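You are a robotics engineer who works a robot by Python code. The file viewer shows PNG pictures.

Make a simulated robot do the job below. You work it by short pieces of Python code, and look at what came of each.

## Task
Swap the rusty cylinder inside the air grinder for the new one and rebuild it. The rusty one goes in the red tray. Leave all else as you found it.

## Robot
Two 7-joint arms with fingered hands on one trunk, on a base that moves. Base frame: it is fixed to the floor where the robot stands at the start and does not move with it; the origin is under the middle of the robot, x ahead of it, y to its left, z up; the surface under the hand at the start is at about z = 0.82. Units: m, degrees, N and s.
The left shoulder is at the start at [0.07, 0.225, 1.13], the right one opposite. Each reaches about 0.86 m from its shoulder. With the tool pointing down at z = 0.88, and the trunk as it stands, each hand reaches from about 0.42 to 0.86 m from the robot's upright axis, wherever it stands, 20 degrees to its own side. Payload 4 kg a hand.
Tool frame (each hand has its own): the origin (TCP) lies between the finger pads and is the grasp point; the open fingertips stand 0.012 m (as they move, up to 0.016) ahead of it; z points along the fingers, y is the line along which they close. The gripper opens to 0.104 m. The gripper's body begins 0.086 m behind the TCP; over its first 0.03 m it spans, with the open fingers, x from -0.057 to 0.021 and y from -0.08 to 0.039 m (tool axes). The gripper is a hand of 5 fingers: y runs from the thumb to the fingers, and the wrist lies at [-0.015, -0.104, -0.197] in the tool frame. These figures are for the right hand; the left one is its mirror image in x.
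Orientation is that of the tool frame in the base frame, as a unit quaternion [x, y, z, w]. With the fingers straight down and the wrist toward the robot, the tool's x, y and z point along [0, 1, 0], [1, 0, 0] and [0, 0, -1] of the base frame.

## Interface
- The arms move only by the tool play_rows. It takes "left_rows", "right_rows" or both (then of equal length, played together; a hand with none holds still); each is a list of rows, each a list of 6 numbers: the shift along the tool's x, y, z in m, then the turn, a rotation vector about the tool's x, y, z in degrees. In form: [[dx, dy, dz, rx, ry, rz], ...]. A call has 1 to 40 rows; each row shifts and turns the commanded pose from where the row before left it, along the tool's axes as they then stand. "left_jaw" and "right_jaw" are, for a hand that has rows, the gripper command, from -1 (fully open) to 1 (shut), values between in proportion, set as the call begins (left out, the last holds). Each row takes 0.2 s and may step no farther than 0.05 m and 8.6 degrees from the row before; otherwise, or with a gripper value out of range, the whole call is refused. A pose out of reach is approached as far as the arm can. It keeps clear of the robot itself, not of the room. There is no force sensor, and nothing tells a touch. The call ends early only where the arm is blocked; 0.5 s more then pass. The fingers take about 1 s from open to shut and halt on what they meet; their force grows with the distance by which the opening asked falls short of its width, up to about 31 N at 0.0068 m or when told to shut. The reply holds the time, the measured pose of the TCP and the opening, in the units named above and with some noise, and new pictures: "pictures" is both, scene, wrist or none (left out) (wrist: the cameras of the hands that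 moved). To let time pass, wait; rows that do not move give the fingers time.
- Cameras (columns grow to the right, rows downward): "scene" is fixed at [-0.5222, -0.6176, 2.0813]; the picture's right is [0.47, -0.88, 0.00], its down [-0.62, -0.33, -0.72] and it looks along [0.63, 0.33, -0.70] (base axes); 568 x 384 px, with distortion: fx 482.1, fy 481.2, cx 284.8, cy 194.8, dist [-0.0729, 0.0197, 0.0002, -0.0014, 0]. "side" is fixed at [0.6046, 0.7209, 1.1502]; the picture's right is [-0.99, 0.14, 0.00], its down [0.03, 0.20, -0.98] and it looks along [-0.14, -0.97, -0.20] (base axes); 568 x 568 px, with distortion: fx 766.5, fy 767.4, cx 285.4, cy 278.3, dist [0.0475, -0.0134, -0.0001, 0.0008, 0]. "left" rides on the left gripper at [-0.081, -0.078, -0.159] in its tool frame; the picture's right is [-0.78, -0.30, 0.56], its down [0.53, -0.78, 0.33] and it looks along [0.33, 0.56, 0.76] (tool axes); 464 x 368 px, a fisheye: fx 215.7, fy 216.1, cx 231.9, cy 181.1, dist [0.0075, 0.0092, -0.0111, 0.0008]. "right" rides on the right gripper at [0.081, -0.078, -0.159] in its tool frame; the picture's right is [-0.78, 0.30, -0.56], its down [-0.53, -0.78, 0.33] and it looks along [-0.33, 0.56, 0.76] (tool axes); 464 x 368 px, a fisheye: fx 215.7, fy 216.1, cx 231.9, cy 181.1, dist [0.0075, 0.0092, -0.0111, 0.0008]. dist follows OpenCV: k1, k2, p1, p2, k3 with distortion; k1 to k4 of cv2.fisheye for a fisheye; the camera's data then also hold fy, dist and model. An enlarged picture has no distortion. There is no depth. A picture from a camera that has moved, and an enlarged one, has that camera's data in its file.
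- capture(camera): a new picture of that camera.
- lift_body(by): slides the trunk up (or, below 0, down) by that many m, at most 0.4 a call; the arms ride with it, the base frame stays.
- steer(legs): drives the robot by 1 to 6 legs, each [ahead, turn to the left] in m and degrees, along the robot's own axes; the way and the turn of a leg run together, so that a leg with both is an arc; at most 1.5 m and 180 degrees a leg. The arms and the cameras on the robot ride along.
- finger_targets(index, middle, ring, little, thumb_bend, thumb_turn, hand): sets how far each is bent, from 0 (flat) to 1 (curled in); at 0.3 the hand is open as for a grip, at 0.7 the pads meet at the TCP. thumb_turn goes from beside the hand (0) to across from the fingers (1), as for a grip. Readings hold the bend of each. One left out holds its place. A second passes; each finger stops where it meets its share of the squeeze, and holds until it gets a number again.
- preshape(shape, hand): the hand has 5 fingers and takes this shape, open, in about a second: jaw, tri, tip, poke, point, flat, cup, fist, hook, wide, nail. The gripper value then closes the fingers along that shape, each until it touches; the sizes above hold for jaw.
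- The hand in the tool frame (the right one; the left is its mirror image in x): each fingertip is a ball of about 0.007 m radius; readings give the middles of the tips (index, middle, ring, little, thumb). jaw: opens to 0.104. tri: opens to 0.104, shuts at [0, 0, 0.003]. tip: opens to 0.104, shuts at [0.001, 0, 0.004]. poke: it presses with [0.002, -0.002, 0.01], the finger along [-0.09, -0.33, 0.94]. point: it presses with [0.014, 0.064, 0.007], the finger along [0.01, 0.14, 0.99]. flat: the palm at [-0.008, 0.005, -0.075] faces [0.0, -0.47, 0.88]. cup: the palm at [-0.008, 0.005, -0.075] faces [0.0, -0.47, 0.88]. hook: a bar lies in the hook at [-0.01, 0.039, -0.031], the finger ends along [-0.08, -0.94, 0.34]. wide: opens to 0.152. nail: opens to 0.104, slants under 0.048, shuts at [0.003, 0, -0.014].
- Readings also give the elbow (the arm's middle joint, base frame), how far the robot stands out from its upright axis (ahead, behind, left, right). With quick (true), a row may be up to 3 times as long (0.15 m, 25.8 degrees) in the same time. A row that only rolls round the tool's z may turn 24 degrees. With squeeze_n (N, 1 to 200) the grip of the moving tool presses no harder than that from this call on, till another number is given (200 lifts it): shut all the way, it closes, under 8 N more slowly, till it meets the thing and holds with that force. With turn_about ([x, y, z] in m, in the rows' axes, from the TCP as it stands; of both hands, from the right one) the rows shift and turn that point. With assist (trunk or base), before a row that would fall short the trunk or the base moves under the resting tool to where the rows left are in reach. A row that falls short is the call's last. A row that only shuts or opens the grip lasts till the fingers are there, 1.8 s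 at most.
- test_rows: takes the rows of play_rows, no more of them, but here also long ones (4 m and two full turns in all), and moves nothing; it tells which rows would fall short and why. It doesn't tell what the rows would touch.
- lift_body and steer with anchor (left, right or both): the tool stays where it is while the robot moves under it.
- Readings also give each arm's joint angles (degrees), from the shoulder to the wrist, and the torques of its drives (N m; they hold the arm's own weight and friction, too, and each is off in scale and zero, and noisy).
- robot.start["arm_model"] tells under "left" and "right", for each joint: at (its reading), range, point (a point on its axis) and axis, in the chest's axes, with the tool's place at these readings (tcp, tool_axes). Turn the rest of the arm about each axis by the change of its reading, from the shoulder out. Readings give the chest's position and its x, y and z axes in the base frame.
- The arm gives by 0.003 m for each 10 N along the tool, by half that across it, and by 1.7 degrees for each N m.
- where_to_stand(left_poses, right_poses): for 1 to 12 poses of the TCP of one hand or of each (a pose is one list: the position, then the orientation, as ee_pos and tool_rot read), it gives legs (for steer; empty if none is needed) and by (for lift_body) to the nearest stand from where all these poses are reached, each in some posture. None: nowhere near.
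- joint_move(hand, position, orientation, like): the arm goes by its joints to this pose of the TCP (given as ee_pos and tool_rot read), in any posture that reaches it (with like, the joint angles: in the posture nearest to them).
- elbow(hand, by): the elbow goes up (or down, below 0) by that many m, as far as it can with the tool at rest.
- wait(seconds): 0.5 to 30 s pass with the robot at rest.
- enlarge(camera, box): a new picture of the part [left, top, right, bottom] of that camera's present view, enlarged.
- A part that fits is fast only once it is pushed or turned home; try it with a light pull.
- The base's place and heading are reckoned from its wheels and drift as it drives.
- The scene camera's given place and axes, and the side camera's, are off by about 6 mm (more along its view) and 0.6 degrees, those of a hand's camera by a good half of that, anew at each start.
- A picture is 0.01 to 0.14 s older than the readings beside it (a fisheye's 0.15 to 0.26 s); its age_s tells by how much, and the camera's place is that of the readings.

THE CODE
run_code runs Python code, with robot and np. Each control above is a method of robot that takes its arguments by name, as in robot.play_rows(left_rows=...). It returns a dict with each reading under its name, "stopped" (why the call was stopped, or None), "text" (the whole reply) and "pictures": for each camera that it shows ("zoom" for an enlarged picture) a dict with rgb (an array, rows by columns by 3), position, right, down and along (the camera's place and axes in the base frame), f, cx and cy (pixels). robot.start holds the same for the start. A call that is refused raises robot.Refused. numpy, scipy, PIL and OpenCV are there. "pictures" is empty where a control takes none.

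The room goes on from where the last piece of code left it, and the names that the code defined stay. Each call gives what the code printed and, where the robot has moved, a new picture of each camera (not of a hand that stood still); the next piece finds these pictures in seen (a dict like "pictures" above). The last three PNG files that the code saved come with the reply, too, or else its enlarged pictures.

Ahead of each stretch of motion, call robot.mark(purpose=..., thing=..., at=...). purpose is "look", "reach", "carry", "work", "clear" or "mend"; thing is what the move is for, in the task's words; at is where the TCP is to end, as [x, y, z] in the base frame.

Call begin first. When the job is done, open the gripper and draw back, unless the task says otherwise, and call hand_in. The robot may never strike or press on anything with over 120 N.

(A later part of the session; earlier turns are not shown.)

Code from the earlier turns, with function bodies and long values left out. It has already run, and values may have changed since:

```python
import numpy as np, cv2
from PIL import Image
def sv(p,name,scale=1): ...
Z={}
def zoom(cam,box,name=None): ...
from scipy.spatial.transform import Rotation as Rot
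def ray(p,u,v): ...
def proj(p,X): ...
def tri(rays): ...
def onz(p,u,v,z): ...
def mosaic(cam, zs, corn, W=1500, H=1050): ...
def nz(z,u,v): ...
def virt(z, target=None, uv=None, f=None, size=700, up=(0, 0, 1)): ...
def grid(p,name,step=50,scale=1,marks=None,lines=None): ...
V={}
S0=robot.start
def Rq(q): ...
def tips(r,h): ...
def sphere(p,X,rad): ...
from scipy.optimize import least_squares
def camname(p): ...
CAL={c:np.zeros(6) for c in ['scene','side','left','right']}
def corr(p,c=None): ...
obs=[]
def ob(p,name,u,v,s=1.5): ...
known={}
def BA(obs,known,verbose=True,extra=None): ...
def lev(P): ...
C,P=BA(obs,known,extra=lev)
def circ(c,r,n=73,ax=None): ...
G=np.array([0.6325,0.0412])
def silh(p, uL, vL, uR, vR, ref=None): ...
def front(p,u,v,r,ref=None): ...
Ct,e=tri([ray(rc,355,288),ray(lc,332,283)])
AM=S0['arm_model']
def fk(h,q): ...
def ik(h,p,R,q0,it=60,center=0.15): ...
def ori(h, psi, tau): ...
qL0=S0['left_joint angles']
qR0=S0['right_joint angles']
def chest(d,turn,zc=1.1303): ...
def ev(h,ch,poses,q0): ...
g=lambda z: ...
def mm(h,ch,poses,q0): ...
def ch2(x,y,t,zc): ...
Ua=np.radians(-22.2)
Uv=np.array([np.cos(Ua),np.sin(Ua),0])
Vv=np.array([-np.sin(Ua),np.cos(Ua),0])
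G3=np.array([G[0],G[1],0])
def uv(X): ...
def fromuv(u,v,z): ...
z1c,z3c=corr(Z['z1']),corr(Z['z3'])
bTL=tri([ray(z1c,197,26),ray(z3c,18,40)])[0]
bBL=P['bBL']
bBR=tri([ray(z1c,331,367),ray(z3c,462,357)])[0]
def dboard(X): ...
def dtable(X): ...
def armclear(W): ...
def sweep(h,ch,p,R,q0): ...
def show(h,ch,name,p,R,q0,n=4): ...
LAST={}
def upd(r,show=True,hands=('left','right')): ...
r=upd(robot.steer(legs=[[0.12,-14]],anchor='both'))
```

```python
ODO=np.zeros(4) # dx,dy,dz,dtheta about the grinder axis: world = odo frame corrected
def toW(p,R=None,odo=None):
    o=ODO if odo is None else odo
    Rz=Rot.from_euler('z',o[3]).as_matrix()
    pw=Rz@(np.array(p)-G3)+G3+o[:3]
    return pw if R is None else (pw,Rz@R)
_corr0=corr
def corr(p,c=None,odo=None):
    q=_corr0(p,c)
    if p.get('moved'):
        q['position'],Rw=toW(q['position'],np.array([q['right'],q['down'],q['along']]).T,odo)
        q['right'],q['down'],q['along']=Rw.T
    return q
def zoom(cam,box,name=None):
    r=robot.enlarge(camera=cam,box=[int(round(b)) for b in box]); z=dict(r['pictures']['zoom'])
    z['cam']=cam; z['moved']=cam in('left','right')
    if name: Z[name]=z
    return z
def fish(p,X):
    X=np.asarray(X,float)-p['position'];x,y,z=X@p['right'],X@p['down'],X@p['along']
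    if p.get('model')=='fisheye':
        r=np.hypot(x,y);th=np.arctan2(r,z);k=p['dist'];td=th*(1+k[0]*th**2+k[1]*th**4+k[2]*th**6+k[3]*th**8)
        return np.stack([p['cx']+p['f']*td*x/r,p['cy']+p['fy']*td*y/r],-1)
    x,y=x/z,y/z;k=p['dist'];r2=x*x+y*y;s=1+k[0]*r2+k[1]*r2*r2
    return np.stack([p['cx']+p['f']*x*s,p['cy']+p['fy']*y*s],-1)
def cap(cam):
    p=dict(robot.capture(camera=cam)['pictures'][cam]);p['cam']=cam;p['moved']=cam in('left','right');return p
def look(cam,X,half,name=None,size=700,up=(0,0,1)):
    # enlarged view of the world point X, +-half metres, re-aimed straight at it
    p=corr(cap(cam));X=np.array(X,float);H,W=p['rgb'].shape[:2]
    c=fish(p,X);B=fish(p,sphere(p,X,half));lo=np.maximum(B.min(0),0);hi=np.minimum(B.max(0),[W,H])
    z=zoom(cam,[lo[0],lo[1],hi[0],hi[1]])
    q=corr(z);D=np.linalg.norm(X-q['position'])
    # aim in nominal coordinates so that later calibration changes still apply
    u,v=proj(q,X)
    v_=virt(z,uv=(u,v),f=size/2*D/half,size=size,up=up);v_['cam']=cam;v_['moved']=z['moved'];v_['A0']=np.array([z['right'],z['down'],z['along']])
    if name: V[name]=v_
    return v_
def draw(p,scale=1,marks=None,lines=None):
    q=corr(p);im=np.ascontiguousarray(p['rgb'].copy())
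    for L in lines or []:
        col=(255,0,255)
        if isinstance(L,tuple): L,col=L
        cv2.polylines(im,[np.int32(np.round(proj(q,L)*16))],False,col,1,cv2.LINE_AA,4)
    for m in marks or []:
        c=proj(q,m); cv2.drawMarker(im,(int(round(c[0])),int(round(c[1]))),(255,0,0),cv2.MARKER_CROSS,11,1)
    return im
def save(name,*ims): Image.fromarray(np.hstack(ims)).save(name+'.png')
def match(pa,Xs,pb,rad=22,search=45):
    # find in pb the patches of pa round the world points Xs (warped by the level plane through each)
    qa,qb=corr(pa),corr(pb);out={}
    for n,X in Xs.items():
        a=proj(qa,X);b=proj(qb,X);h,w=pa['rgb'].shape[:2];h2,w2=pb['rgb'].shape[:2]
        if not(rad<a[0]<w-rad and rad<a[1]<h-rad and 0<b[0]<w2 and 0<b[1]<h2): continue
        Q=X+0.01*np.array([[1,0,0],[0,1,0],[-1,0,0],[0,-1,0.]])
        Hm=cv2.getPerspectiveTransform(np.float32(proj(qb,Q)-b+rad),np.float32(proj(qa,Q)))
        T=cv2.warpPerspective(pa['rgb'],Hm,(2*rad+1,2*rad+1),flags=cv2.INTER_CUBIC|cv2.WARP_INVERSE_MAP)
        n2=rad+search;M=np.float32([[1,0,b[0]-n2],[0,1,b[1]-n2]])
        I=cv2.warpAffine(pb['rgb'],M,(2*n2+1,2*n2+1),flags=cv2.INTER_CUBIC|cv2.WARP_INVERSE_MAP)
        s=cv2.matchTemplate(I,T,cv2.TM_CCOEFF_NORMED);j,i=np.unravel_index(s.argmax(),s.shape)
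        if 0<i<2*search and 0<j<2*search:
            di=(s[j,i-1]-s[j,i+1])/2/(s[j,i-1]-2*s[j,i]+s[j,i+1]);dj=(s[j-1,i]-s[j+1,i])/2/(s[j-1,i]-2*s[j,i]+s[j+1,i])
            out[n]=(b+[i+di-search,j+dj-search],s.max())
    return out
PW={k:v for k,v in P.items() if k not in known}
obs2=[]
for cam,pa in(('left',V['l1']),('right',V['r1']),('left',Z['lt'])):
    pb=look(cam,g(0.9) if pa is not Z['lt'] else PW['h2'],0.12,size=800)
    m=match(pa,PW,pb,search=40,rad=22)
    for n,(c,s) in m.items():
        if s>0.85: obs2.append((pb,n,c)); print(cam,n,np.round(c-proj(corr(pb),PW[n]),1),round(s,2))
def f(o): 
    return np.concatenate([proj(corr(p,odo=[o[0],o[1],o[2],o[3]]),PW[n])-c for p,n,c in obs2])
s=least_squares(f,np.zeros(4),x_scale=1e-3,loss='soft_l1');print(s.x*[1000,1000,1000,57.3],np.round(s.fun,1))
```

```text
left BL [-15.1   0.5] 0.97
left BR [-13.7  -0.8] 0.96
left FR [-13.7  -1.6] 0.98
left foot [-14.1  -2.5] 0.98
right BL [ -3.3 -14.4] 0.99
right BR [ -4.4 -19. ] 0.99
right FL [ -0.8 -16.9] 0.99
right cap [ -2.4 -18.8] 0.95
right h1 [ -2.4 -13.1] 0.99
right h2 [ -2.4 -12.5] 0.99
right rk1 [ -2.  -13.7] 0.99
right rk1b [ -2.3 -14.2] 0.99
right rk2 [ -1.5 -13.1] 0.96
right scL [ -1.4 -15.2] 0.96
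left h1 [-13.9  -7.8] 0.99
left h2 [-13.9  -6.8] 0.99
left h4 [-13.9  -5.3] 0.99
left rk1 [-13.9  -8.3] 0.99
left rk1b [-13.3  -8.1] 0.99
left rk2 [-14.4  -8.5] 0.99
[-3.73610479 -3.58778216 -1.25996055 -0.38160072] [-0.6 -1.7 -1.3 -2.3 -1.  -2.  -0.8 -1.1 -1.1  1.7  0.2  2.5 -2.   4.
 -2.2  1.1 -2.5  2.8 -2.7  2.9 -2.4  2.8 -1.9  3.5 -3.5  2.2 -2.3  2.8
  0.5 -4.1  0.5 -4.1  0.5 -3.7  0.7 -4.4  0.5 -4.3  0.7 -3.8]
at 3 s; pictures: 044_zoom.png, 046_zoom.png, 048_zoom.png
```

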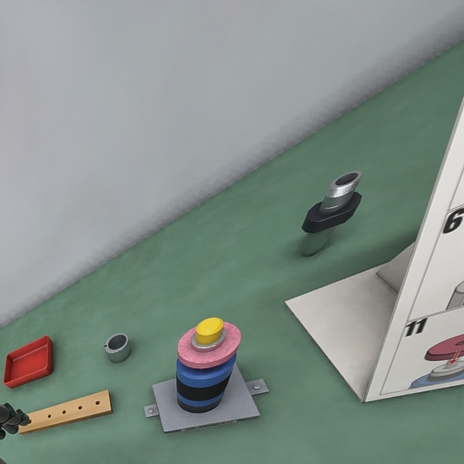

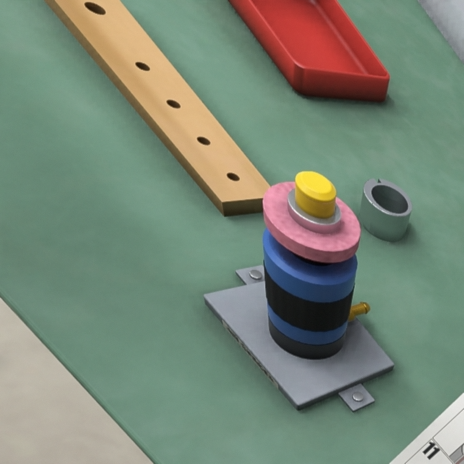

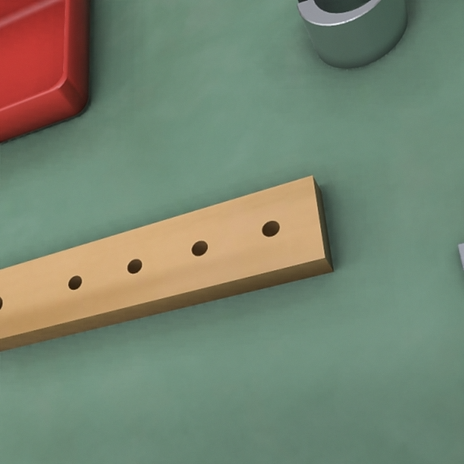

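```python
ODO[:]=[s.x[0],s.x[1],-0.0005,s.x[3]]
from scipy.interpolate import CubicSpline
from scipy.spatial.transform import Slerp
def meas(h,r=None):
    r=r or LAST; return toW(r[h+'_ee_pos'],Rq(r[h+'_tool_rot']))
CMD={h:meas(h) for h in('left','right')}
def mj(t): return 10*t**3-15*t**4+6*t**5
def sm(t): return 3*t**2-2*t**3
def path(h,pts,R1=None,n=10,start=None,rwin=(0,1),ease=sm,bez=False):
    p0,R0=start or CMD[h];R1=R0 if R1 is None else R1
    Pn=np.vstack([p0]+[np.array(p,float) for p in pts]);t=ease(np.arange(1,n+1)/n)
    if len(Pn)==2: X=Pn[0]+t[:,None]*(Pn[1]-Pn[0])
    else:
        from math import comb
        u=np.linspace(0,1,300)[:,None];m=len(Pn)-1
        D=sum(comb(m,i)*u**i*(1-u)**(m-i)*Pn[i] for i in range(m+1))
        L=np.r_[0,np.cumsum(np.linalg.norm(np.diff(D,axis=0),axis=1))];L/=L[-1]
        X=np.stack([np.interp(t,L,D[:,k]) for k in range(3)],1)
    tt=np.arange(1,n+1)/n
    tr=ease(np.clip((tt-rwin[0])/(rwin[1]-rwin[0]),0,1))
    Rs=Slerp([0,1],Rot.from_matrix([R0,R1]))(tr).as_matrix()
    return list(zip(X,Rs))
def rows(h,poses):
    p,R=CMD[h];out=[]
    for p2,R2 in poses:
        out.append([float(x) for x in np.r_[R.T@(p2-p),np.degrees(Rot.from_matrix(R.T@R2).as_rotvec())]]);p,R=p2,R2
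    return out
def prep(left,right):
    k={};n=max(len(left or []),len(right or []))
    for h,ps in(('left',left),('right',right)):
        if ps: k[h+'_rows']=rows(h,list(ps)+[ps[-1]]*(n-len(ps)))
    return k
def test(left=None,right=None):
    k=prep(left,right)
    for a in k: A=np.array(k[a]);print(a,len(A),'max step',np.round(np.linalg.norm(A[:,:3],axis=1).max(),4),np.round(np.linalg.norm(A[:,3:],axis=1).max(),2))
    print(robot.test_rows(**k)['text'])
def err(h):
    p,R=meas(h);return np.round((p-CMD[h][0])*1000,1),np.round(np.degrees(Rot.from_matrix(R@CMD[h][1].T).as_rotvec()),2)
HIST=[]
def play(left=None,right=None,**kw):
    k=prep(left,right);r=robot.play_rows(**k,**kw);upd(r,False)
    for h,ps in(('left',left),('right',right)):
        if ps: CMD[h]=(np.array(ps[-1][0]),np.array(ps[-1][1]))
    HIST.append((dict(CMD),dict(LAST)))
    for h,ps in(('left',left),('right',right)):
        if ps: print(h,'at',np.round(meas(h)[0],4),'err',*err(h),'gap',r[h+'_finger_gap'],'\n   q',r[h+'_joint angles'],'elbow',r[h+'_elbow'],'\n   tq',r[h+'_joint torques'],'\n   tips',r[h+'_fingertips'])
    print('t',r['time_s'],'chest z',r['chest position'][2])
    extra=[l for l in r['text'].split('\n') if not any(l.startswith(x) for x in('left_','right_','time_s','trunk','robot x','stands','chest'))]
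    if extra: print(extra)
    return r
def hold(h,n=1): return [CMD[h]]*n
def tcp_for(X,R,off): return np.array(X)-R@np.array(off)
def jaw(gap): return float(np.clip(1-gap/0.052,-1,1))
RH=ori('right',-12,50);pH=tcp_for(g(0.909),RH,[-0.001,0,0.0035])
RC=ori('left',-55,0);pC=tcp_for(g(0.9945),RC,[0.002,0,0.0035])
print(pH,pC)
pr=path('right',[pH-0.13*RH[:,2]+[-0.03,0,0.0],pH-0.07*RH[:,2],pH],RH,n=15,rwin=(0,0.75))
pl=path('left',[pC+[-0.01,0.05,0.09],pC+[0,0,0.07],pC+[0,0,0.03]],RC,n=15,rwin=(0,0.85))
test(pl,pr)
ch=(np.array(LAST['chest position']),np.array(LAST['chest axes']).T)
print(ch)
for p,R in pr[::2]:
    Wp=p+R@np.array([-0.015,-0.104,-0.197]);T=p+np.array(LAST['right_fingertips'])@R.T
    print(np.round(p,3),'board: wrist',np.round(dboard(Wp),3),'tips',np.round(dboard(T).min(),3),'tip-axis',np.round(np.linalg.norm(T[:,:2]-G,axis=1),3))
```

```text
[0.6320762  0.03920618 0.9120158 ] [0.6308617  0.04005285 0.998     ]
left_rows 15 max step 0.0255 6.46
right_rows 15 max step 0.0322 6.83
every row is in reach
left fingertips at the last pose, as now bent (base frame): [[0.663, -0.007, 1.025], [0.678, 0.002, 1.024], [0.692, 0.011, 1.028], [0.703, 0.022, 1.047], [0.6, 0.092, 1.026]]
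right fingertips at the last pose, as now bent (base frame): [[0.694, 0.038, 0.915], [0.693, 0.028, 0.901], [0.69, 0.014, 0.89], [0.683, -0.009, 0.891], [0.578, 0.057, 0.911]]
(array([ 0.1205, -0.0139,  1.1291]), array([[ 9.719e-01,  2.353e-01,  0.000e+00],
       [-2.353e-01,  9.719e-01,  2.000e-04],
       [ 1.000e-04, -2.000e-04,  1.000e+00]]))
[ 0.475 -0.178  1.078] board: wrist [0.317] tips 0.081 tip-axis [0.236 0.252 0.268 0.282 0.308]
[ 0.492 -0.159  1.065] board: wrist [0.294] tips 0.064 tip-axis [0.213 0.228 0.245 0.262 0.28 ]
[ 0.521 -0.125  1.041] board: wrist [0.256] tips 0.037 tip-axis [0.174 0.189 0.206 0.226 0.233]
[ 0.557 -0.085  1.012] board: wrist [0.21] tips 0.005 tip-axis [0.129 0.143 0.159 0.182 0.177]
[ 0.591 -0.042  0.979] board: wrist [0.167] tips 0.037 tip-axis [0.089 0.1   0.114 0.137 0.121]
[ 0.617 -0.002  0.947] board: wrist [0.136] tips 0.089 tip-axis [0.065 0.072 0.082 0.101 0.079]
[0.629 0.028 0.922] board: wrist [0.122] tips 0.123 tip-axis [0.058 0.061 0.066 0.08  0.061]
[0.632 0.039 0.912] board: wrist [0.118] tips 0.135 tip-axis [0.058 0.059 0.062 0.072 0.059]
at 3 s; pictures: scene, side
```

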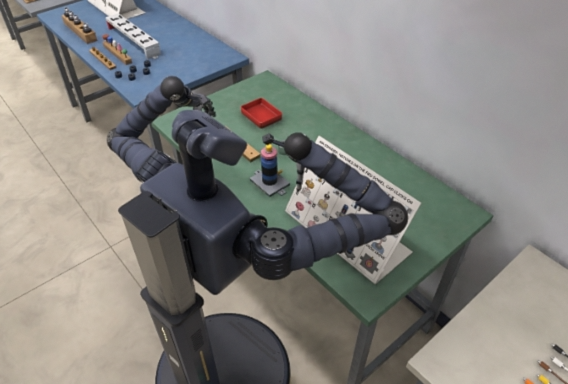

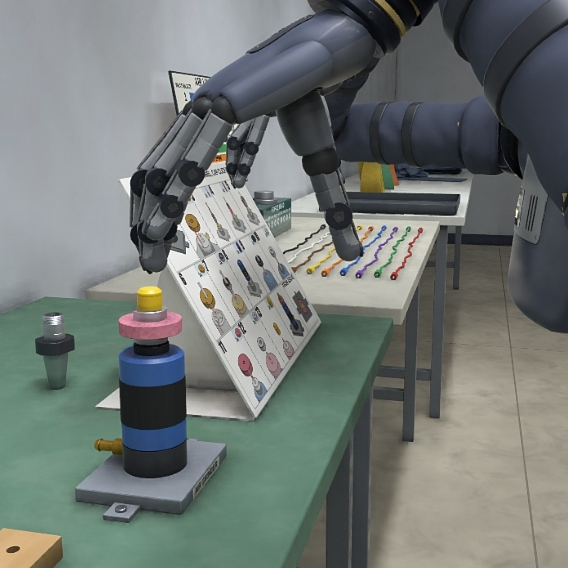

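```python
def handsph(h,gap=0.104,ringopen=True):
    e=gap/2+0.007;f=(0.104-gap)/0.104;S=[]
    def chain(pts,rs,n=4):
        for (a,b,ra,rb) in zip(pts[:-1],pts[1:],rs[:-1],rs[1:]):
            for t in np.linspace(0,1,n): S.append(np.r_[np.array(a)*(1-t)+np.array(b)*t,ra*(1-t)+rb*t])
    for x,z,ro in((0.006,0.003,0),(-0.011,0.004,0),(-0.028,0,1),(-0.043,-0.019,1)):
        ee,ff=(0.059,0) if (ro and ringopen) else (e,f)
        xk=x*1.25+0.003
        chain([(x,ee,z),(x,ee+0.004+0.012*ff,z-0.019),(xk,0.06-0.018*ff,z-0.045),(xk,0.03,-0.082+min(z,0)*0.5)],[0.007,0.0085,0.0095,0.011])
    chain([(0,-e,0.002),(0,-e+0.005-0.008*f,-0.02),(0,-0.046+0.01*f,-0.045),(0,-0.04,-0.09)],[0.0075,0.009,0.01,0.017])
    for x in(0.005,-0.018,-0.042): chain([(x,0.02,-0.087),(x,-0.03,-0.115),(x*0.6-0.006,-0.07,-0.145)],[0.016,0.018,0.03])
    S.append([-0.015,-0.104,-0.197,0.052]);S.append([-0.015,-0.08,-0.165,0.045])
    chain([(0.081,-0.078,-0.159),(0.06,-0.09,-0.172),(0.02,-0.1,-0.19)],[0.027,0.014,0.014])
    S=np.array(S,float)
    if h=='left': S[:,0]*=-1
    return S
def place(S,pose): return np.c_[pose[0]+S[:,:3]@pose[1].T,S[:,3]]
def dcyl(S,c,r,z0,z1):
    d=np.linalg.norm(S[:,:2]-c[:2],axis=1)-r;dz=np.maximum(z0-S[:,2],S[:,2]-z1)
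    return (np.where((d>0)|(dz>0),np.hypot(np.maximum(d,0),np.maximum(dz,0)),np.maximum(d,dz))-S[:,3]).min()
def dss(A,B): return (np.linalg.norm(A[:,None,:3]-B[None,:,:3],axis=2)-A[:,None,3]-B[None,:,3]).min()
FULL=[(G,0.03,0.82,0.945),(G,0.028,0.963,0.975),(G,0.015,0.94,0.984),(G,0.011,0.98,1.002)]
def clear(left=None,right=None,obst=FULL,gl=0.104,gr=0.104,every=1):
    n=max(len(left or []),len(right or []))
    for i in list(range(0,n-1,every))+[n-1]:
        L=place(handsph('left',gl),left[min(i,len(left)-1)] if left else CMD['left']);R_=place(handsph('right',gr),right[min(i,len(right)-1)] if right else CMD['right'])
        s=f'{i:2d} hands {dss(L,R_)*1000:4.0f}'
        for nm,S,ps in(('L',L,left),('R',R_,right)):
            if ps: s+=f' | {nm} {np.round(ps[min(i,len(ps)-1)][0],3)} board {(dboard(S[:,:3])-S[:,3]).min()*1000:4.0f} table {(dtable(S[:,:3])-S[:,3]).min()*1000:4.0f} obst {min(dcyl(S,*o) for o in obst)*1000:4.0f}'
        print(s)
pr=path('right',[[0.47,-0.06,1.08],pH-0.08*RH[:,2]+[-0.01,0.02,0.02],pH],RH,n=16,rwin=(0.1,0.8))
pl=path('left',[pC+[-0.01,0.07,0.09],pC+[0,0,0.07],pC+[0,0,0.03]],RC,n=16,rwin=(0,0.85))
clear(pl,pr,gl=0.05,gr=0.09)
clear([(pC,RC)],[(pH,RH)],gl=0.04,gr=0.059)
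```

```text
0 hands  233 | L [0.56  0.258 1.072] board  360 table  241 obst  202 | R [ 0.472 -0.177  1.08 ] board   77 table  249 obst  227
 1 hands  219 | L [0.563 0.25  1.073] board  356 table  241 obst  194 | R [ 0.473 -0.166  1.08 ] board   80 table  248 obst  218
 2 hands  201 | L [0.567 0.239 1.074] board  342 table  243 obst  182 | R [ 0.475 -0.15   1.078] board   82 table  246 obst  204
 3 hands  182 | L [0.573 0.224 1.075] board  324 table  244 obst  168 | R [ 0.48  -0.129  1.074] board   81 table  242 obst  185
 4 hands  162 | L [0.58  0.206 1.076] board  302 table  245 obst  151 | R [ 0.49  -0.107  1.066] board   75 table  234 obst  161
 5 hands  144 | L [0.588 0.186 1.077] board  278 table  246 obst  131 | R [ 0.504 -0.084  1.055] board   64 table  221 obst  135
 6 hands  128 | L [0.596 0.164 1.077] board  253 table  246 obst  110 | R [ 0.521 -0.063  1.042] board   49 table  204 obst  106
 7 hands  116 | L [0.603 0.142 1.077] board  227 table  245 obst   91 | R [ 0.54  -0.043  1.026] board   31 table  185 obst   77
 8 hands  108 | L [0.61  0.12  1.075] board  201 table  244 obst   75 | R [ 0.559 -0.026  1.008] board   15 table  165 obst   49
 9 hands  100 | L [0.617 0.098 1.072] board  176 table  240 obst   62 | R [ 0.578 -0.01   0.989] board    3 table  144 obst   24
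10 hands   82 | L [0.622 0.078 1.067] board  154 table  235 obst   55 | R [0.595 0.003 0.971] board    3 table  123 obst    9
11 hands   68 | L [0.627 0.061 1.059] board  134 table  228 obst   47 | R [0.609 0.015 0.953] board    9 table  104 obst    9
12 hands   55 | L [0.629 0.048 1.049] board  119 table  218 obst   39 | R [0.62  0.025 0.937] board   15 table   88 obst    8
13 hands   47 | L [0.631 0.042 1.039] board  111 table  207 obst   32 | R [0.627 0.032 0.924] board   17 table   75 obst   12
14 hands   43 | L [0.631 0.04  1.031] board  107 table  199 obst   26 | R [0.631 0.037 0.915] board   20 table   66 obst   13
15 hands   42 | L [0.631 0.04  1.028] board  107 table  196 obst   24 | R [0.632 0.039 0.912] board   20 table   63 obst   12
 0 hands   25 | L [0.631 0.04  0.998] board  104 table  166 obst    8 | R [0.632 0.039 0.912] board   20 table   63 obst   -1
at 3 s; pictures: none, as the robot has not moved
```

```python
RH=ori('right',-28,47);pH=tcp_for(g(0.910),RH,[-0.001,0,0.0035])
RC=ori('left',-68,0);pC=tcp_for(g(0.9945),RC,[0.002,0,0.0035])
pr=path('right',[[0.46,-0.05,1.08],pH-0.08*RH[:,2]+[-0.01,0.012,0.005],pH],RH,n=16,rwin=(0.0,0.75))
pl=path('left',[pC+[-0.01,0.07,0.09],pC+[0,0,0.07],pC+[0,0,0.03]],RC,n=16,rwin=(0,0.85))
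clear(pl,pr,gl=0.05,gr=0.095)
clear([(pC,RC)],[(pH,RH)],gl=0.04,gr=0.059)
test(pl,pr)
test(None,pr+path('right',[pH+[0,0,0.165]],n=8,start=(pH,RH))+path('right',[[0.5,-0.2,1.11]],ori('right',0,47),n=10,start=(pH+[0,0,0.165],RH)))
show('right',ch,'lo',pH,RH,qR0);show('right',ch,'hi',pH+[0,0,0.165],RH,qR0);show('right',ch,'park',[0.5,-0.2,1.11],ori('right',0,47),qR0)
```

```text
0 hands  235 | L [0.56  0.258 1.072] board  360 table  241 obst  202 | R [ 0.472 -0.177  1.08 ] board   77 table  249 obst  227
 1 hands  226 | L [0.563 0.25  1.073] board  356 table  241 obst  194 | R [ 0.471 -0.166  1.08 ] board   80 table  248 obst  219
 2 hands  213 | L [0.567 0.239 1.074] board  341 table  243 obst  182 | R [ 0.472 -0.15   1.078] board   84 table  247 obst  207
 3 hands  196 | L [0.573 0.224 1.075] board  322 table  244 obst  166 | R [ 0.475 -0.129  1.074] board   85 table  242 obst  190
 4 hands  177 | L [0.58  0.206 1.076] board  299 table  245 obst  149 | R [ 0.483 -0.105  1.066] board   82 table  233 obst  169
 5 hands  158 | L [0.588 0.186 1.077] board  275 table  246 obst  129 | R [ 0.495 -0.082  1.055] board   73 table  219 obst  143
 6 hands  141 | L [0.595 0.165 1.077] board  249 table  246 obst  109 | R [ 0.511 -0.06   1.04 ] board   59 table  201 obst  116
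 7 hands  126 | L [0.603 0.142 1.077] board  223 table  245 obst   90 | R [ 0.529 -0.04   1.023] board   43 table  182 obst   87
 8 hands  115 | L [0.61  0.12  1.075] board  197 table  244 obst   74 | R [ 0.549 -0.023  1.004] board   27 table  161 obst   60
 9 hands  105 | L [0.617 0.098 1.072] board  173 table  240 obst   62 | R [ 0.568 -0.008  0.986] board   13 table  140 obst   36
10 hands   91 | L [0.622 0.078 1.067] board  151 table  235 obst   54 | R [0.586 0.005 0.967] board    4 table  120 obst   21
11 hands   71 | L [0.626 0.061 1.059] board  132 table  228 obst   47 | R [0.602 0.016 0.95 ] board   11 table  102 obst   14
12 hands   55 | L [0.629 0.049 1.049] board  117 table  218 obst   39 | R [0.615 0.025 0.936] board   15 table   88 obst   12
13 hands   44 | L [0.63  0.042 1.039] board  108 table  207 obst   32 | R [0.624 0.033 0.924] board   23 table   76 obst   15
14 hands   39 | L [0.631 0.041 1.031] board  105 table  199 obst   26 | R [0.63  0.038 0.916] board   30 table   68 obst   15
15 hands   37 | L [0.631 0.04  1.028] board  104 table  196 obst   24 | R [0.632 0.04  0.913] board   33 table   65 obst   14
 0 hands   20 | L [0.631 0.04  0.998] board  100 table  166 obst    8 | R [0.632 0.04  0.913] board   33 table   65 obst   -2
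left_rows 16 max step 0.0236 7.47
right_rows 16 max step 0.0318 6.72
every row is in reach
left fingertips at the last pose, as now bent (base frame): [[0.651, -0.012, 1.025], [0.667, -0.006, 1.024], [0.683, -0.001, 1.028], [0.696, 0.008, 1.047], [0.612, 0.099, 1.026]]
right fingertips at the last pose, as now bent (base frame): [[0.69, 0.022, 0.915], [0.685, 0.012, 0.902], [0.679, -0.001, 0.892], [0.666, -0.021, 0.894], [0.584, 0.072, 0.912]]
right_rows 34 max step 0.0407 6.72
every row is in reach
right fingertips at the last pose, as now bent (base frame): [[0.564, -0.19, 1.112], [0.565, -0.201, 1.099], [0.565, -0.216, 1.089], [0.563, -0.24, 1.091], [0.447, -0.196, 1.109]]
lo: wrist [ 0.47 -0.05  1.04] best q [119, -10, -132, 110, -151, 53, 12] | [ez 1.31 m1/j2 c10] [ez 1.30 m5/j2 c10] [ez 1.27 m13/j5 c10] [ez 1.15 m9/j5 c8] [ez 1.03 m1/j5 c4]
hi: wrist [ 0.47 -0.05  1.2 ] best q [109, 9, -93, 111, -130, 70, -34] | [ez 1.41 m0/j2 c19] [ez 1.39 m19/j2 c19] [ez 1.23 m32/j2 c15] [ez 1.08 m19/j5 c5] [ez 0.99 m2/j5 c4]
park: wrist [ 0.4  -0.35  1.23] best q [122, 70, -102, 132, -76, 39, -113] | [ez 1.29 m1/j3 c17] [ez 1.25 m12/j4 c17] [ez 1.19 m12/j4 c17] [ez 1.07 m12/j4 c16] [ez 0.93 m5/j6 c4]
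at 3 s; pictures: scene, side
```

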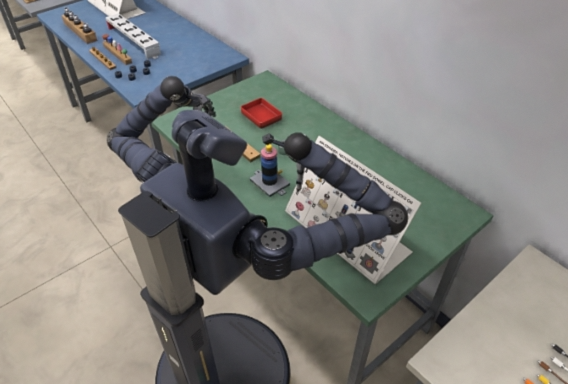

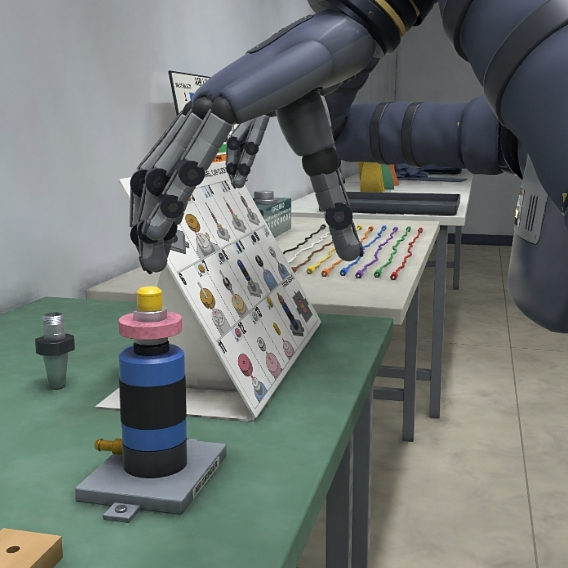

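```python
pr=path('right',[[0.46,-0.02,1.09],[0.585,0.035,1.02],pH],RH,n=16,rwin=(0.0,0.7))
pl=path('left',[pC+[-0.02,0.12,0.09],pC+[0,0.01,0.07],pC+[0,0,0.03]],RC,n=19,rwin=(0,0.85),ease=mj)
clear(pl,pr,gl=0.05,gr=0.1)
test(pl,pr)
```

```text
0 hands  236 | L [0.559 0.26  1.072] board  361 table  240 obst  204 | R [ 0.472 -0.177  1.08 ] board   77 table  249 obst  226
 1 hands  230 | L [0.56  0.258 1.072] board  361 table  241 obst  202 | R [ 0.471 -0.165  1.081] board   81 table  250 obst  218
 2 hands  220 | L [0.562 0.254 1.073] board  359 table  241 obst  197 | R [ 0.472 -0.147  1.081] board   86 table  249 obst  207
 3 hands  206 | L [0.566 0.246 1.074] board  349 table  243 obst  188 | R [ 0.474 -0.124  1.08 ] board   91 table  248 obst  191
 4 hands  188 | L [0.571 0.234 1.075] board  334 table  244 obst  176 | R [ 0.48  -0.097  1.077] board   92 table  243 obst  171
 5 hands  167 | L [0.578 0.219 1.077] board  314 table  245 obst  161 | R [ 0.49  -0.068  1.07 ] board   89 table  234 obst  146
 6 hands  145 | L [0.586 0.201 1.077] board  291 table  246 obst  143 | R [ 0.505 -0.041  1.06 ] board   79 table  220 obst  117
 7 hands  125 | L [0.594 0.18  1.077] board  265 table  246 obst  122 | R [ 0.525 -0.017  1.045] board   67 table  202 obst   85
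 8 hands  109 | L [0.602 0.158 1.076] board  239 table  245 obst  101 | R [0.546 0.002 1.026] board   52 table  181 obst   54
 9 hands   98 | L [0.609 0.134 1.074] board  212 table  242 obst   81 | R [0.567 0.016 1.006] board   39 table  158 obst   29
10 hands   90 | L [0.615 0.112 1.07 ] board  186 table  239 obst   65 | R [0.587 0.027 0.984] board   28 table  136 obst    7
11 hands   78 | L [0.621 0.091 1.065] board  163 table  233 obst   53 | R [0.603 0.033 0.962] board   29 table  114 obst    3
12 hands   65 | L [0.625 0.073 1.058] board  143 table  226 obst   45 | R [0.616 0.037 0.943] board   28 table   95 obst    8
13 hands   56 | L [0.628 0.058 1.05 ] board  127 table  219 obst   38 | R [0.625 0.039 0.927] board   29 table   79 obst   14
14 hands   50 | L [0.63  0.049 1.042] board  115 table  211 obst   32 | R [0.63  0.039 0.917] board   31 table   69 obst   17
15 hands   45 | L [0.63  0.043 1.035] board  108 table  204 obst   28 | R [0.632 0.04  0.913] board   33 table   65 obst   16
16 hands   40 | L [0.631 0.041 1.03 ] board  105 table  199 obst   26 | R [0.632 0.04  0.913] board   33 table   65 obst   16
17 hands   38 | L [0.631 0.041 1.028] board  104 table  197 obst   24 | R [0.632 0.04  0.913] board   33 table   65 obst   16
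18 hands   37 | L [0.631 0.04  1.028] board  104 table  196 obst   24 | R [0.632 0.04  0.913] board   33 table   65 obst   16
left_rows 19 max step 0.0244 7.83
right_rows 19 max step 0.0342 7.24
every row is in reach
left fingertips at the last pose, as now bent (base frame): [[0.651, -0.012, 1.025], [0.667, -0.006, 1.024], [0.683, -0.001, 1.028], [0.696, 0.008, 1.047], [0.612, 0.099, 1.026]]
right fingertips at the last pose, as now bent (base frame): [[0.69, 0.022, 0.915], [0.686, 0.012, 0.902], [0.679, 0.0, 0.892], [0.666, -0.021, 0.894], [0.584, 0.072, 0.912]]
at 3 s; pictures: scene, side
```

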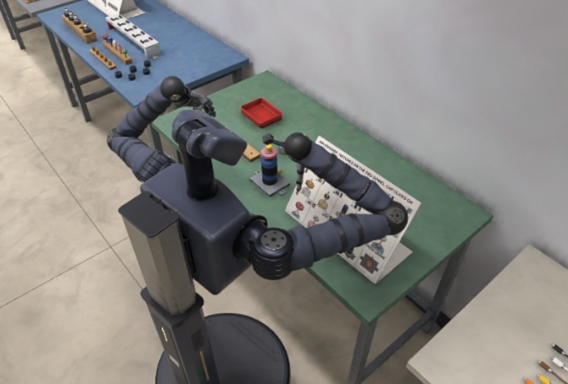

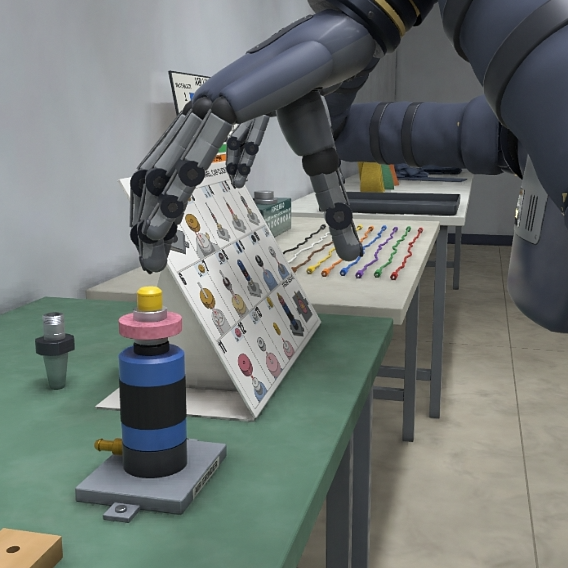

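```python
pH0=pH+np.array([-0.002,-0.003,0.018])
pr=path('right',[[0.47,-0.02,1.10],[0.618,0.02,1.06],pH0],RH,n=16,rwin=(0.0,0.7))
pl=path('left',[pC+[-0.02,0.12,0.09],pC+[0,0.01,0.07],pC+[0,0,0.04]],RC,n=18,rwin=(0,0.85),ease=mj)
clear(pl,pr,gl=0.05,gr=0.104)
```

```text
0 hands  236 | L [0.559 0.26  1.072] board  361 table  240 obst  204 | R [ 0.472 -0.177  1.081] board   77 table  249 obst  225
 1 hands  230 | L [0.56  0.258 1.072] board  361 table  241 obst  202 | R [ 0.472 -0.166  1.082] board   81 table  251 obst  218
 2 hands  220 | L [0.563 0.253 1.073] board  358 table  242 obst  196 | R [ 0.474 -0.148  1.084] board   86 table  252 obst  207
 3 hands  206 | L [0.567 0.244 1.074] board  347 table  243 obst  186 | R [ 0.478 -0.125  1.085] board   89 table  252 obst  192
 4 hands  188 | L [0.573 0.231 1.076] board  329 table  244 obst  173 | R [ 0.486 -0.099  1.085] board   90 table  251 obst  173
 5 hands  168 | L [0.58  0.215 1.077] board  308 table  245 obst  157 | R [ 0.499 -0.072  1.082] board   86 table  245 obst  149
 6 hands  146 | L [0.588 0.195 1.078] board  283 table  246 obst  136 | R [ 0.518 -0.046  1.076] board   76 table  236 obst  123
 7 hands  126 | L [0.597 0.172 1.077] board  256 table  246 obst  114 | R [ 0.54  -0.023  1.065] board   63 table  222 obst   95
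 8 hands  107 | L [0.605 0.148 1.076] board  228 table  245 obst   93 | R [ 0.563 -0.005  1.049] board   48 table  204 obst   68
 9 hands   92 | L [0.612 0.125 1.073] board  201 table  242 obst   74 | R [0.585 0.01  1.03 ] board   34 table  183 obst   45
10 hands   78 | L [0.618 0.102 1.069] board  176 table  238 obst   60 | R [0.603 0.02  1.007] board   25 table  159 obst   29
11 hands   63 | L [0.623 0.082 1.064] board  153 table  233 obst   52 | R [0.616 0.027 0.984] board   27 table  137 obst   20
12 hands   51 | L [0.627 0.065 1.058] board  135 table  227 obst   46 | R [0.623 0.032 0.963] board   27 table  115 obst   21
13 hands   42 | L [0.629 0.053 1.052] board  121 table  220 obst   40 | R [0.628 0.034 0.946] board   27 table   98 obst   21
14 hands   39 | L [0.63  0.045 1.045] board  112 table  214 obst   36 | R [0.629 0.036 0.935] board   28 table   87 obst   20
15 hands   36 | L [0.631 0.042 1.041] board  108 table  209 obst   34 | R [0.63  0.037 0.931] board   28 table   83 obst   19
16 hands   34 | L [0.631 0.041 1.038] board  106 table  207 obst   32 | R [0.63  0.037 0.931] board   28 table   83 obst   19
17 hands   33 | L [0.631 0.04  1.038] board  106 table  207 obst   32 | R [0.63  0.037 0.931] board   28 table   83 obst   19
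at 3 s; pictures: none, as the robot has not moved
```

```python
robot.mark(purpose='reach',thing='grinder housing and cap',at=pH.tolist())
r=upd(robot.preshape(shape='tri',hand='right'),False);print(r['right_fingertips'],r['right_bend'])
r=upd(robot.preshape(shape='tri',hand='left'),False);print(r['left_fingertips'],r['left_bend'])
r=play(pl,pr,left_jaw=jaw(0.044))
print(r['left_bend'])
```

```text
[[0.0077, 0.0577, 0.0029], [-0.0083, 0.0586, 0.0048], [-0.025, -0.0083, -0.0515], [-0.0373, -0.0093, -0.0562], [0.0002, -0.0588, 0.0024]] [0.31, 0.3, 0.92, 0.92, 0.3, 0.97]
[[-0.0079, 0.0578, 0.003], [0.0093, 0.0594, 0.0047], [0.0252, -0.0071, -0.0513], [0.0371, -0.009, -0.0569], [0.0007, -0.0591, 0.0017]] [0.31, 0.3, 0.92, 0.92, 0.3, 0.97]
left at [0.6317 0.0419 1.038 ] err [1.  1.4 0. ] [-0.27  0.18  0.35] gap 0.0434 
   q [61.9, 45.0, -30.7, 113.1, 83.4, -95.0, 1.3] elbow [0.5064, 0.3543, 1.0303] 
   tq [20.21, 2.61, 3.87, -0.36, -0.1, 0.7, 0.19] 
   tips [[-0.0078, 0.0292, 0.004], [0.0089, 0.0289, 0.003], [0.0251, -0.0071, -0.0549], [0.0362, -0.0076, -0.061], [-0.0001, -0.0294, 0.003]]
right at [0.6294 0.0368 0.9304] err [-0.3  0.3 -0.7] [0.3  0.11 0.32] gap 0.1022 
   q [74.3, 9.5, -88.9, 110.8, -159.5, 75.8, -43.6] elbow [0.4331, -0.357, 1.0401] 
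   tq [13.34, -2.6, 7.63, 0.96, -0.94, -0.27, -0.15] 
   tips [[0.0077, 0.0577, 0.0029], [-0.0083, 0.0586, 0.0048], [-0.0252, -0.0069, -0.0542], [-0.0357, -0.0081, -0.0622], [0.0004, -0.0596, 0.0025]]
t 9.2 chest z 1.1272
["left joints allow a turn about the tool's z of: [170.0, -190.0]", "right joints allow a turn about the tool's z of: [90.0, -10.0]"]
[0.53, 0.53, 0.95, 0.96, 0.54, 1.0]
at 9 s; pictures: scene, right, left, side
```

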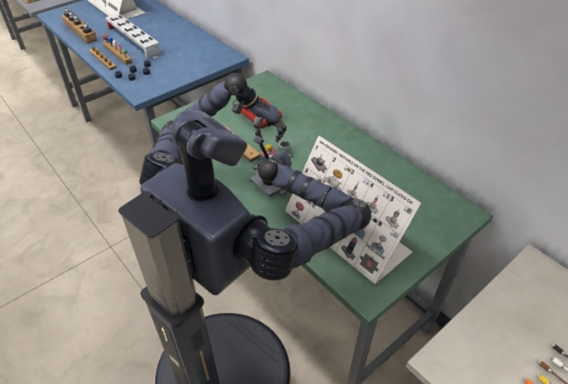

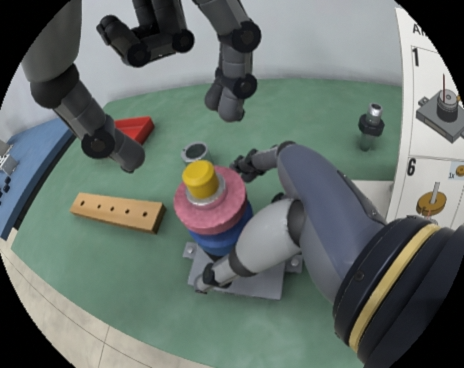

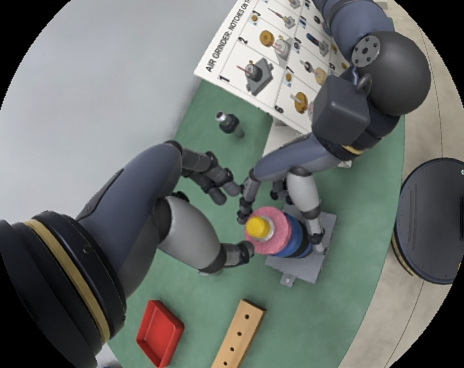

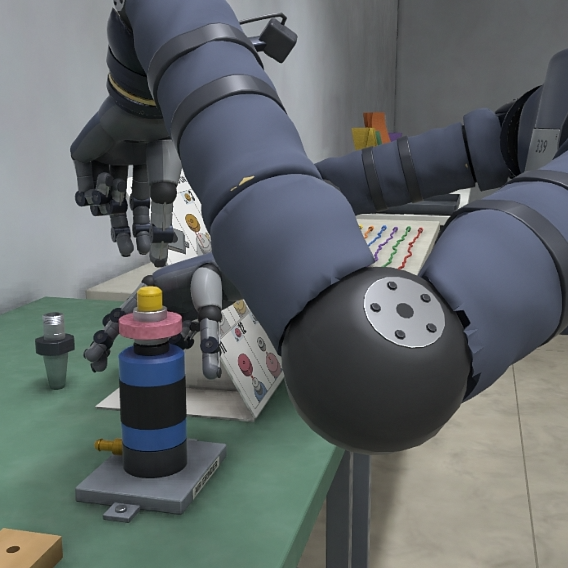

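```python
def tipsW(h,r=None):
    p,R=meas(h,r);return p+np.array((r or LAST)[h+'_fingertips'])@R.T
def tiplines(p,hands=('left','right'),idx=(0,1,4)):
    q=corr(p);return [(sphere(q,tipsW(h)[i],0.007),(0,255,255)) for h in hands for i in idx]
STACK=[(0.011,0.999),(0.015,0.9835),(0.028,0.9748),(0.0293,0.9412),(0.0293,0.8595)]
def stacklines(d=(0,0,0),st=STACK): return [circ(np.array(g(z))+d,r) for r,z in st]
a=look('side',g(0.975),0.085);b=look('left',g(0.98),0.07);c=look('right',g(0.96),0.08)
for n,p in zip('abc',(a,b,c)): save(n,draw(p,lines=stacklines()+tiplines(p),marks=[PW['scL'],PW['scR'],PW['FL'],PW['h1']]))
```

```text
at 9 s; pictures: a.png, b.png, c.png
```

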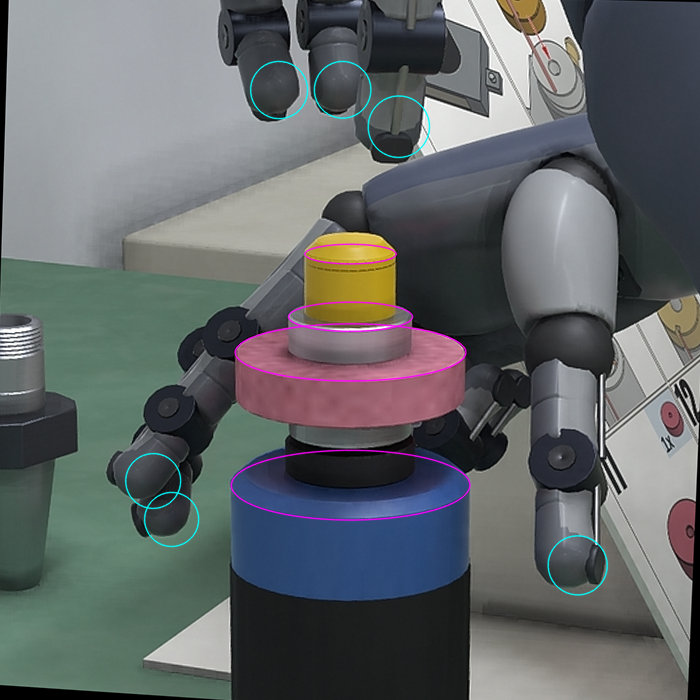

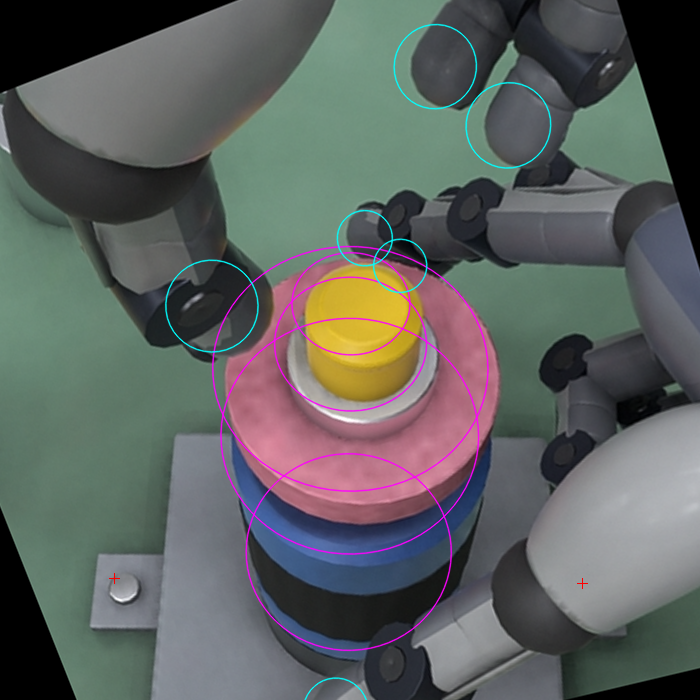

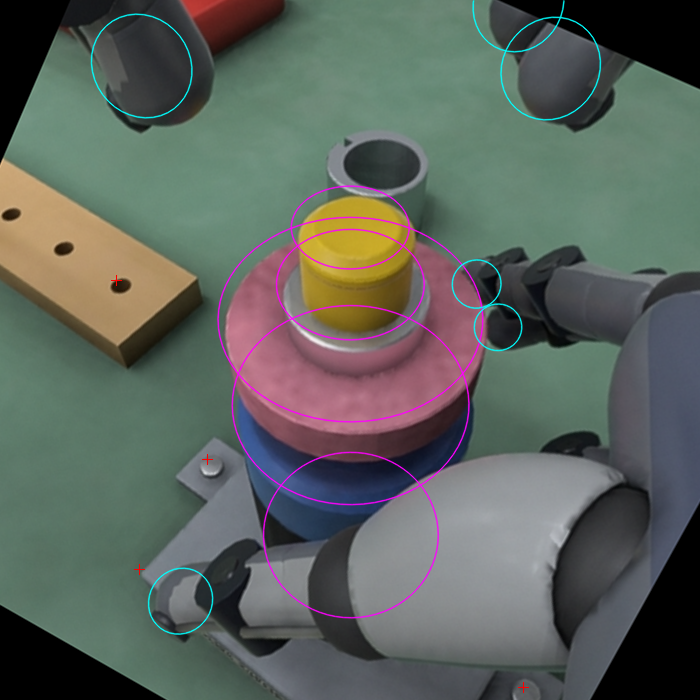

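```python
PW['new']=Ct
d=look('left',PW['h2'],0.12,size=700);e_=look('right',PW['h2'],0.13,size=700)
save('d',draw(d,marks=[PW[k] for k in('h1','h2','h4','h5','rk1','rk2','scL','BL')]),draw(e_,marks=[PW[k] for k in('h1','h2','h4','h5','rk1','rk2','scL','new')]))
print(match(Z['lt'],PW,d));print(match(V['r1'],PW,e_))
print([np.round(cap('left')['position'],4) for i in range(4)])
```

```text
{'h1': (array([424.14976877, 439.92598284]), np.float32(0.9926145)), 'h2': (array([351.29811771, 360.9847368 ]), np.float32(0.98984647)), 'h4': (array([222.76420153, 219.30006068]), np.float32(0.9825239)), 'h5': (array([170.55955844, 112.19417431]), np.float32(0.49570078)), 'rk1': (array([413.77921842, 535.70503256]), np.float32(0.9022278)), 'rk1b': (array([409.20809583, 560.61364279]), np.float32(0.934074)), 'rk2': (array([532.37993221, 453.55937214]), np.float32(0.9222568))}
{'h1': (array([402.21592243, 427.07573555]), np.float32(0.9956797)), 'h2': (array([353.61678773, 357.43967764]), np.float32(0.9869185)), 'rk1': (array([369.67768816, 501.65746682]), np.float32(0.9896751)), 'rk1b': (array([367.81397491, 535.77423876]), np.float32(0.98658204)), 'rk2': (array([466.43031395, 450.02628797]), np.float32(0.67422193))}
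[array([0.5311, 0.0862, 1.1967]), array([0.5311, 0.0862, 1.1967]), array([0.5311, 0.0862, 1.1967]), array([0.5311, 0.0862, 1.1967])]
at 9 s; pictures: d.png
```

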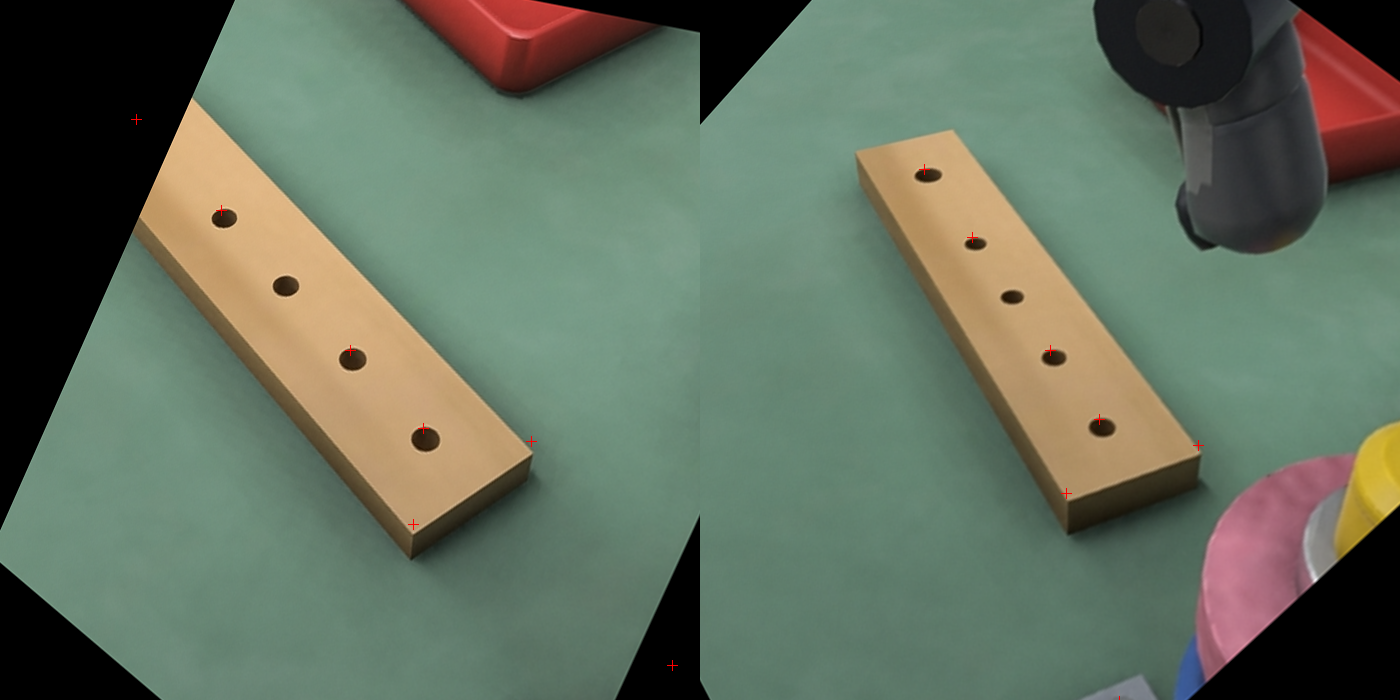

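```python
ST={0:dict(S0),2:dict(LAST)}
OB=[] # (pic, stance, point name or (hand,tip index), u, v, sigma)
for p,n,u,v,s_ in obs:
    if n in known:
        OB.append((p,0,({'L':'left','R':'right'}[n[0]],{'i':0,'m':1,'r':2,'l':3,'t':4}[n[1]]),u,v,s_))
    elif p['cam'] in('left','right'): OB.append((p,0,n,u,v,s_))
for p,n,c_ in obs2: OB.append((p,1,n,c_[0],c_[1],1.5))
for p,L in((b,[('cap',364,309),('scL',124,588),('BL',175,435)]),(c,[('cap',357,225),('scL',211,465),('h1',121,286),('h2',64,249),('FL',142,575),('new',378,164)]),(d,[('h1',425.5,439.5),('h2',352.5,359.5),('h4',224,218),('rk1',412,535),('rk2',532,453.5)]),(e_,[('h1',402,427.5),('h2',354,357.5),('h4',275.5,243.5),('h5',228,175),('rk1',368,502),('rk2',500,455)])):
    for n,u,v in L: OB.append((p,2,n,u,v,1.5))
for p,L in((a,[(('left',1),271,87,4),(('left',0),337,87,4),(('left',4),391,127,5),(('right',0),146,474,4),(('right',1),166,512,4),(('right',4),566,560,4)]),(b,[(('left',1),444,72,5),(('left',0),518,130,5),(('right',0),368,228,5)]),(c,[(('left',4),160,75,7),(('left',0),562,77,7),(('right',4),183,607,6),(('right',1),506,325,5)])):
    for n,u,v,s_ in L: OB.append((p,2,n,u,v,s_))
def T6(x,c):
    R=Rot.from_rotvec(x[3:]).as_matrix();return R,c-R@c+x[:3]
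GC=np.array(g(0.93))
def BA2(verbose=True):
    sts=sorted({o[1] for o in OB});keys=[(s_,h) for s_ in sts for h in('left','right')]
    def unpack(x): return dict(left=x[0:6],right=x[6:12]),x[12:18],x[18:24],{k:x[24+6*i:30+6*i] for i,k in enumerate(keys)}
    def res(x):
        C,O0,O1,E=unpack(x);r=[];cache={};TT={}
        for k in keys:
            Ra,ta=T6(O0 if k[0]==0 else O1,GC);c0=np.array(ST[k[0]][k[1]+'_ee_pos']) if k[0] in ST else np.array(S0[k[1]+'_ee_pos'])
            Rb,tb=T6(E[k],c0);TT[k]=(Ra@Rb,Ra@tb+ta)
        for p,st,n,u,v,s_ in OB:
            if id(p) not in cache:
                if p['cam'] in C:
                    q=_corr0(p,C[p['cam']]);R,t=TT[(st,p['cam'])];q['position']=R@q['position']+t
                    for k in('right','down','along'): q[k]=R@q[k]
                else: q=_corr0(p)
                cache[id(p)]=q
            if isinstance(n,tuple): R,t=TT[(st,n[0])];X=R@tips(ST[st],n[0])[n[1]]+t
            else: X=PW[n]
            r+=list((proj(cache[id(p)],X)-[u,v])/s_)
        for h in C: r+=list(C[h]/[.0025,.0025,.004,.005,.005,.005])
        r+=list(O0/[.003,.003,.003,.002,.002,.004]);r+=list((O1-O0)/[.01,.01,.0003,.0005,.0005,.02])
        for k in keys: r+=list(E[k]/[.0005,.0005,.0005,.002,.002,.002])
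        return np.array(r)
    x0=np.r_[CAL['left'],CAL['right'],np.zeros(12+6*len(keys))]
    s=least_squares(res,x0,x_scale=1e-3,loss='soft_l1');C,O0,O1,E=unpack(s.x)
    f=lambda x:(np.round(x[:3]*1000,1),np.round(np.degrees(x[3:]),2))
    if verbose:
        for i,o in enumerate(OB):
            if np.abs(s.fun[2*i:2*i+2]).max()>1.5: print(o[0]['cam'],o[1],o[2],np.round(s.fun[2*i:2*i+2]*o[5],1))
        print('L',*f(C['left']),'R',*f(C['right']));print('O0',*f(O0),'O1',*f(O1))
        for k in keys: print(k,*f(E[k]))
    return C,O0,O1,E
C,O0,O1,E=BA2()
```

```text
left 2 ('right', 0) [ 3.6 10.5]
L [-0.5  1.3 -4. ] [0.2  0.09 0.04] R [3.1 0.3 0.8] [-0.19  0.24  0.25]
O0 [ 0.7 -1.   0.3] [-0.03 -0.16  0.02] O1 [-1.6 -4.2  0.3] [-0.04 -0.16 -0.2 ]
(0, 'left') [-0.2  0.  -0. ] [-0.05 -0.06 -0.  ]
(0, 'right') [ 0.3 -0.1  0.1] [ 0.05 -0.06 -0.15]
(1, 'left') [ 0.1 -0.6 -0.3] [ 0.02  0.01 -0.2 ]
(1, 'right') [-0.3 -0.4 -0.1] [-0.1   0.12  0.01]
(2, 'left') [ 0.2  0.5 -0.1] [0.02 0.   0.15]
(2, 'right') [0.  0.5 0.5] [-0.   -0.07  0.01]
at 9 s; pictures: none, as the robot has not moved
```

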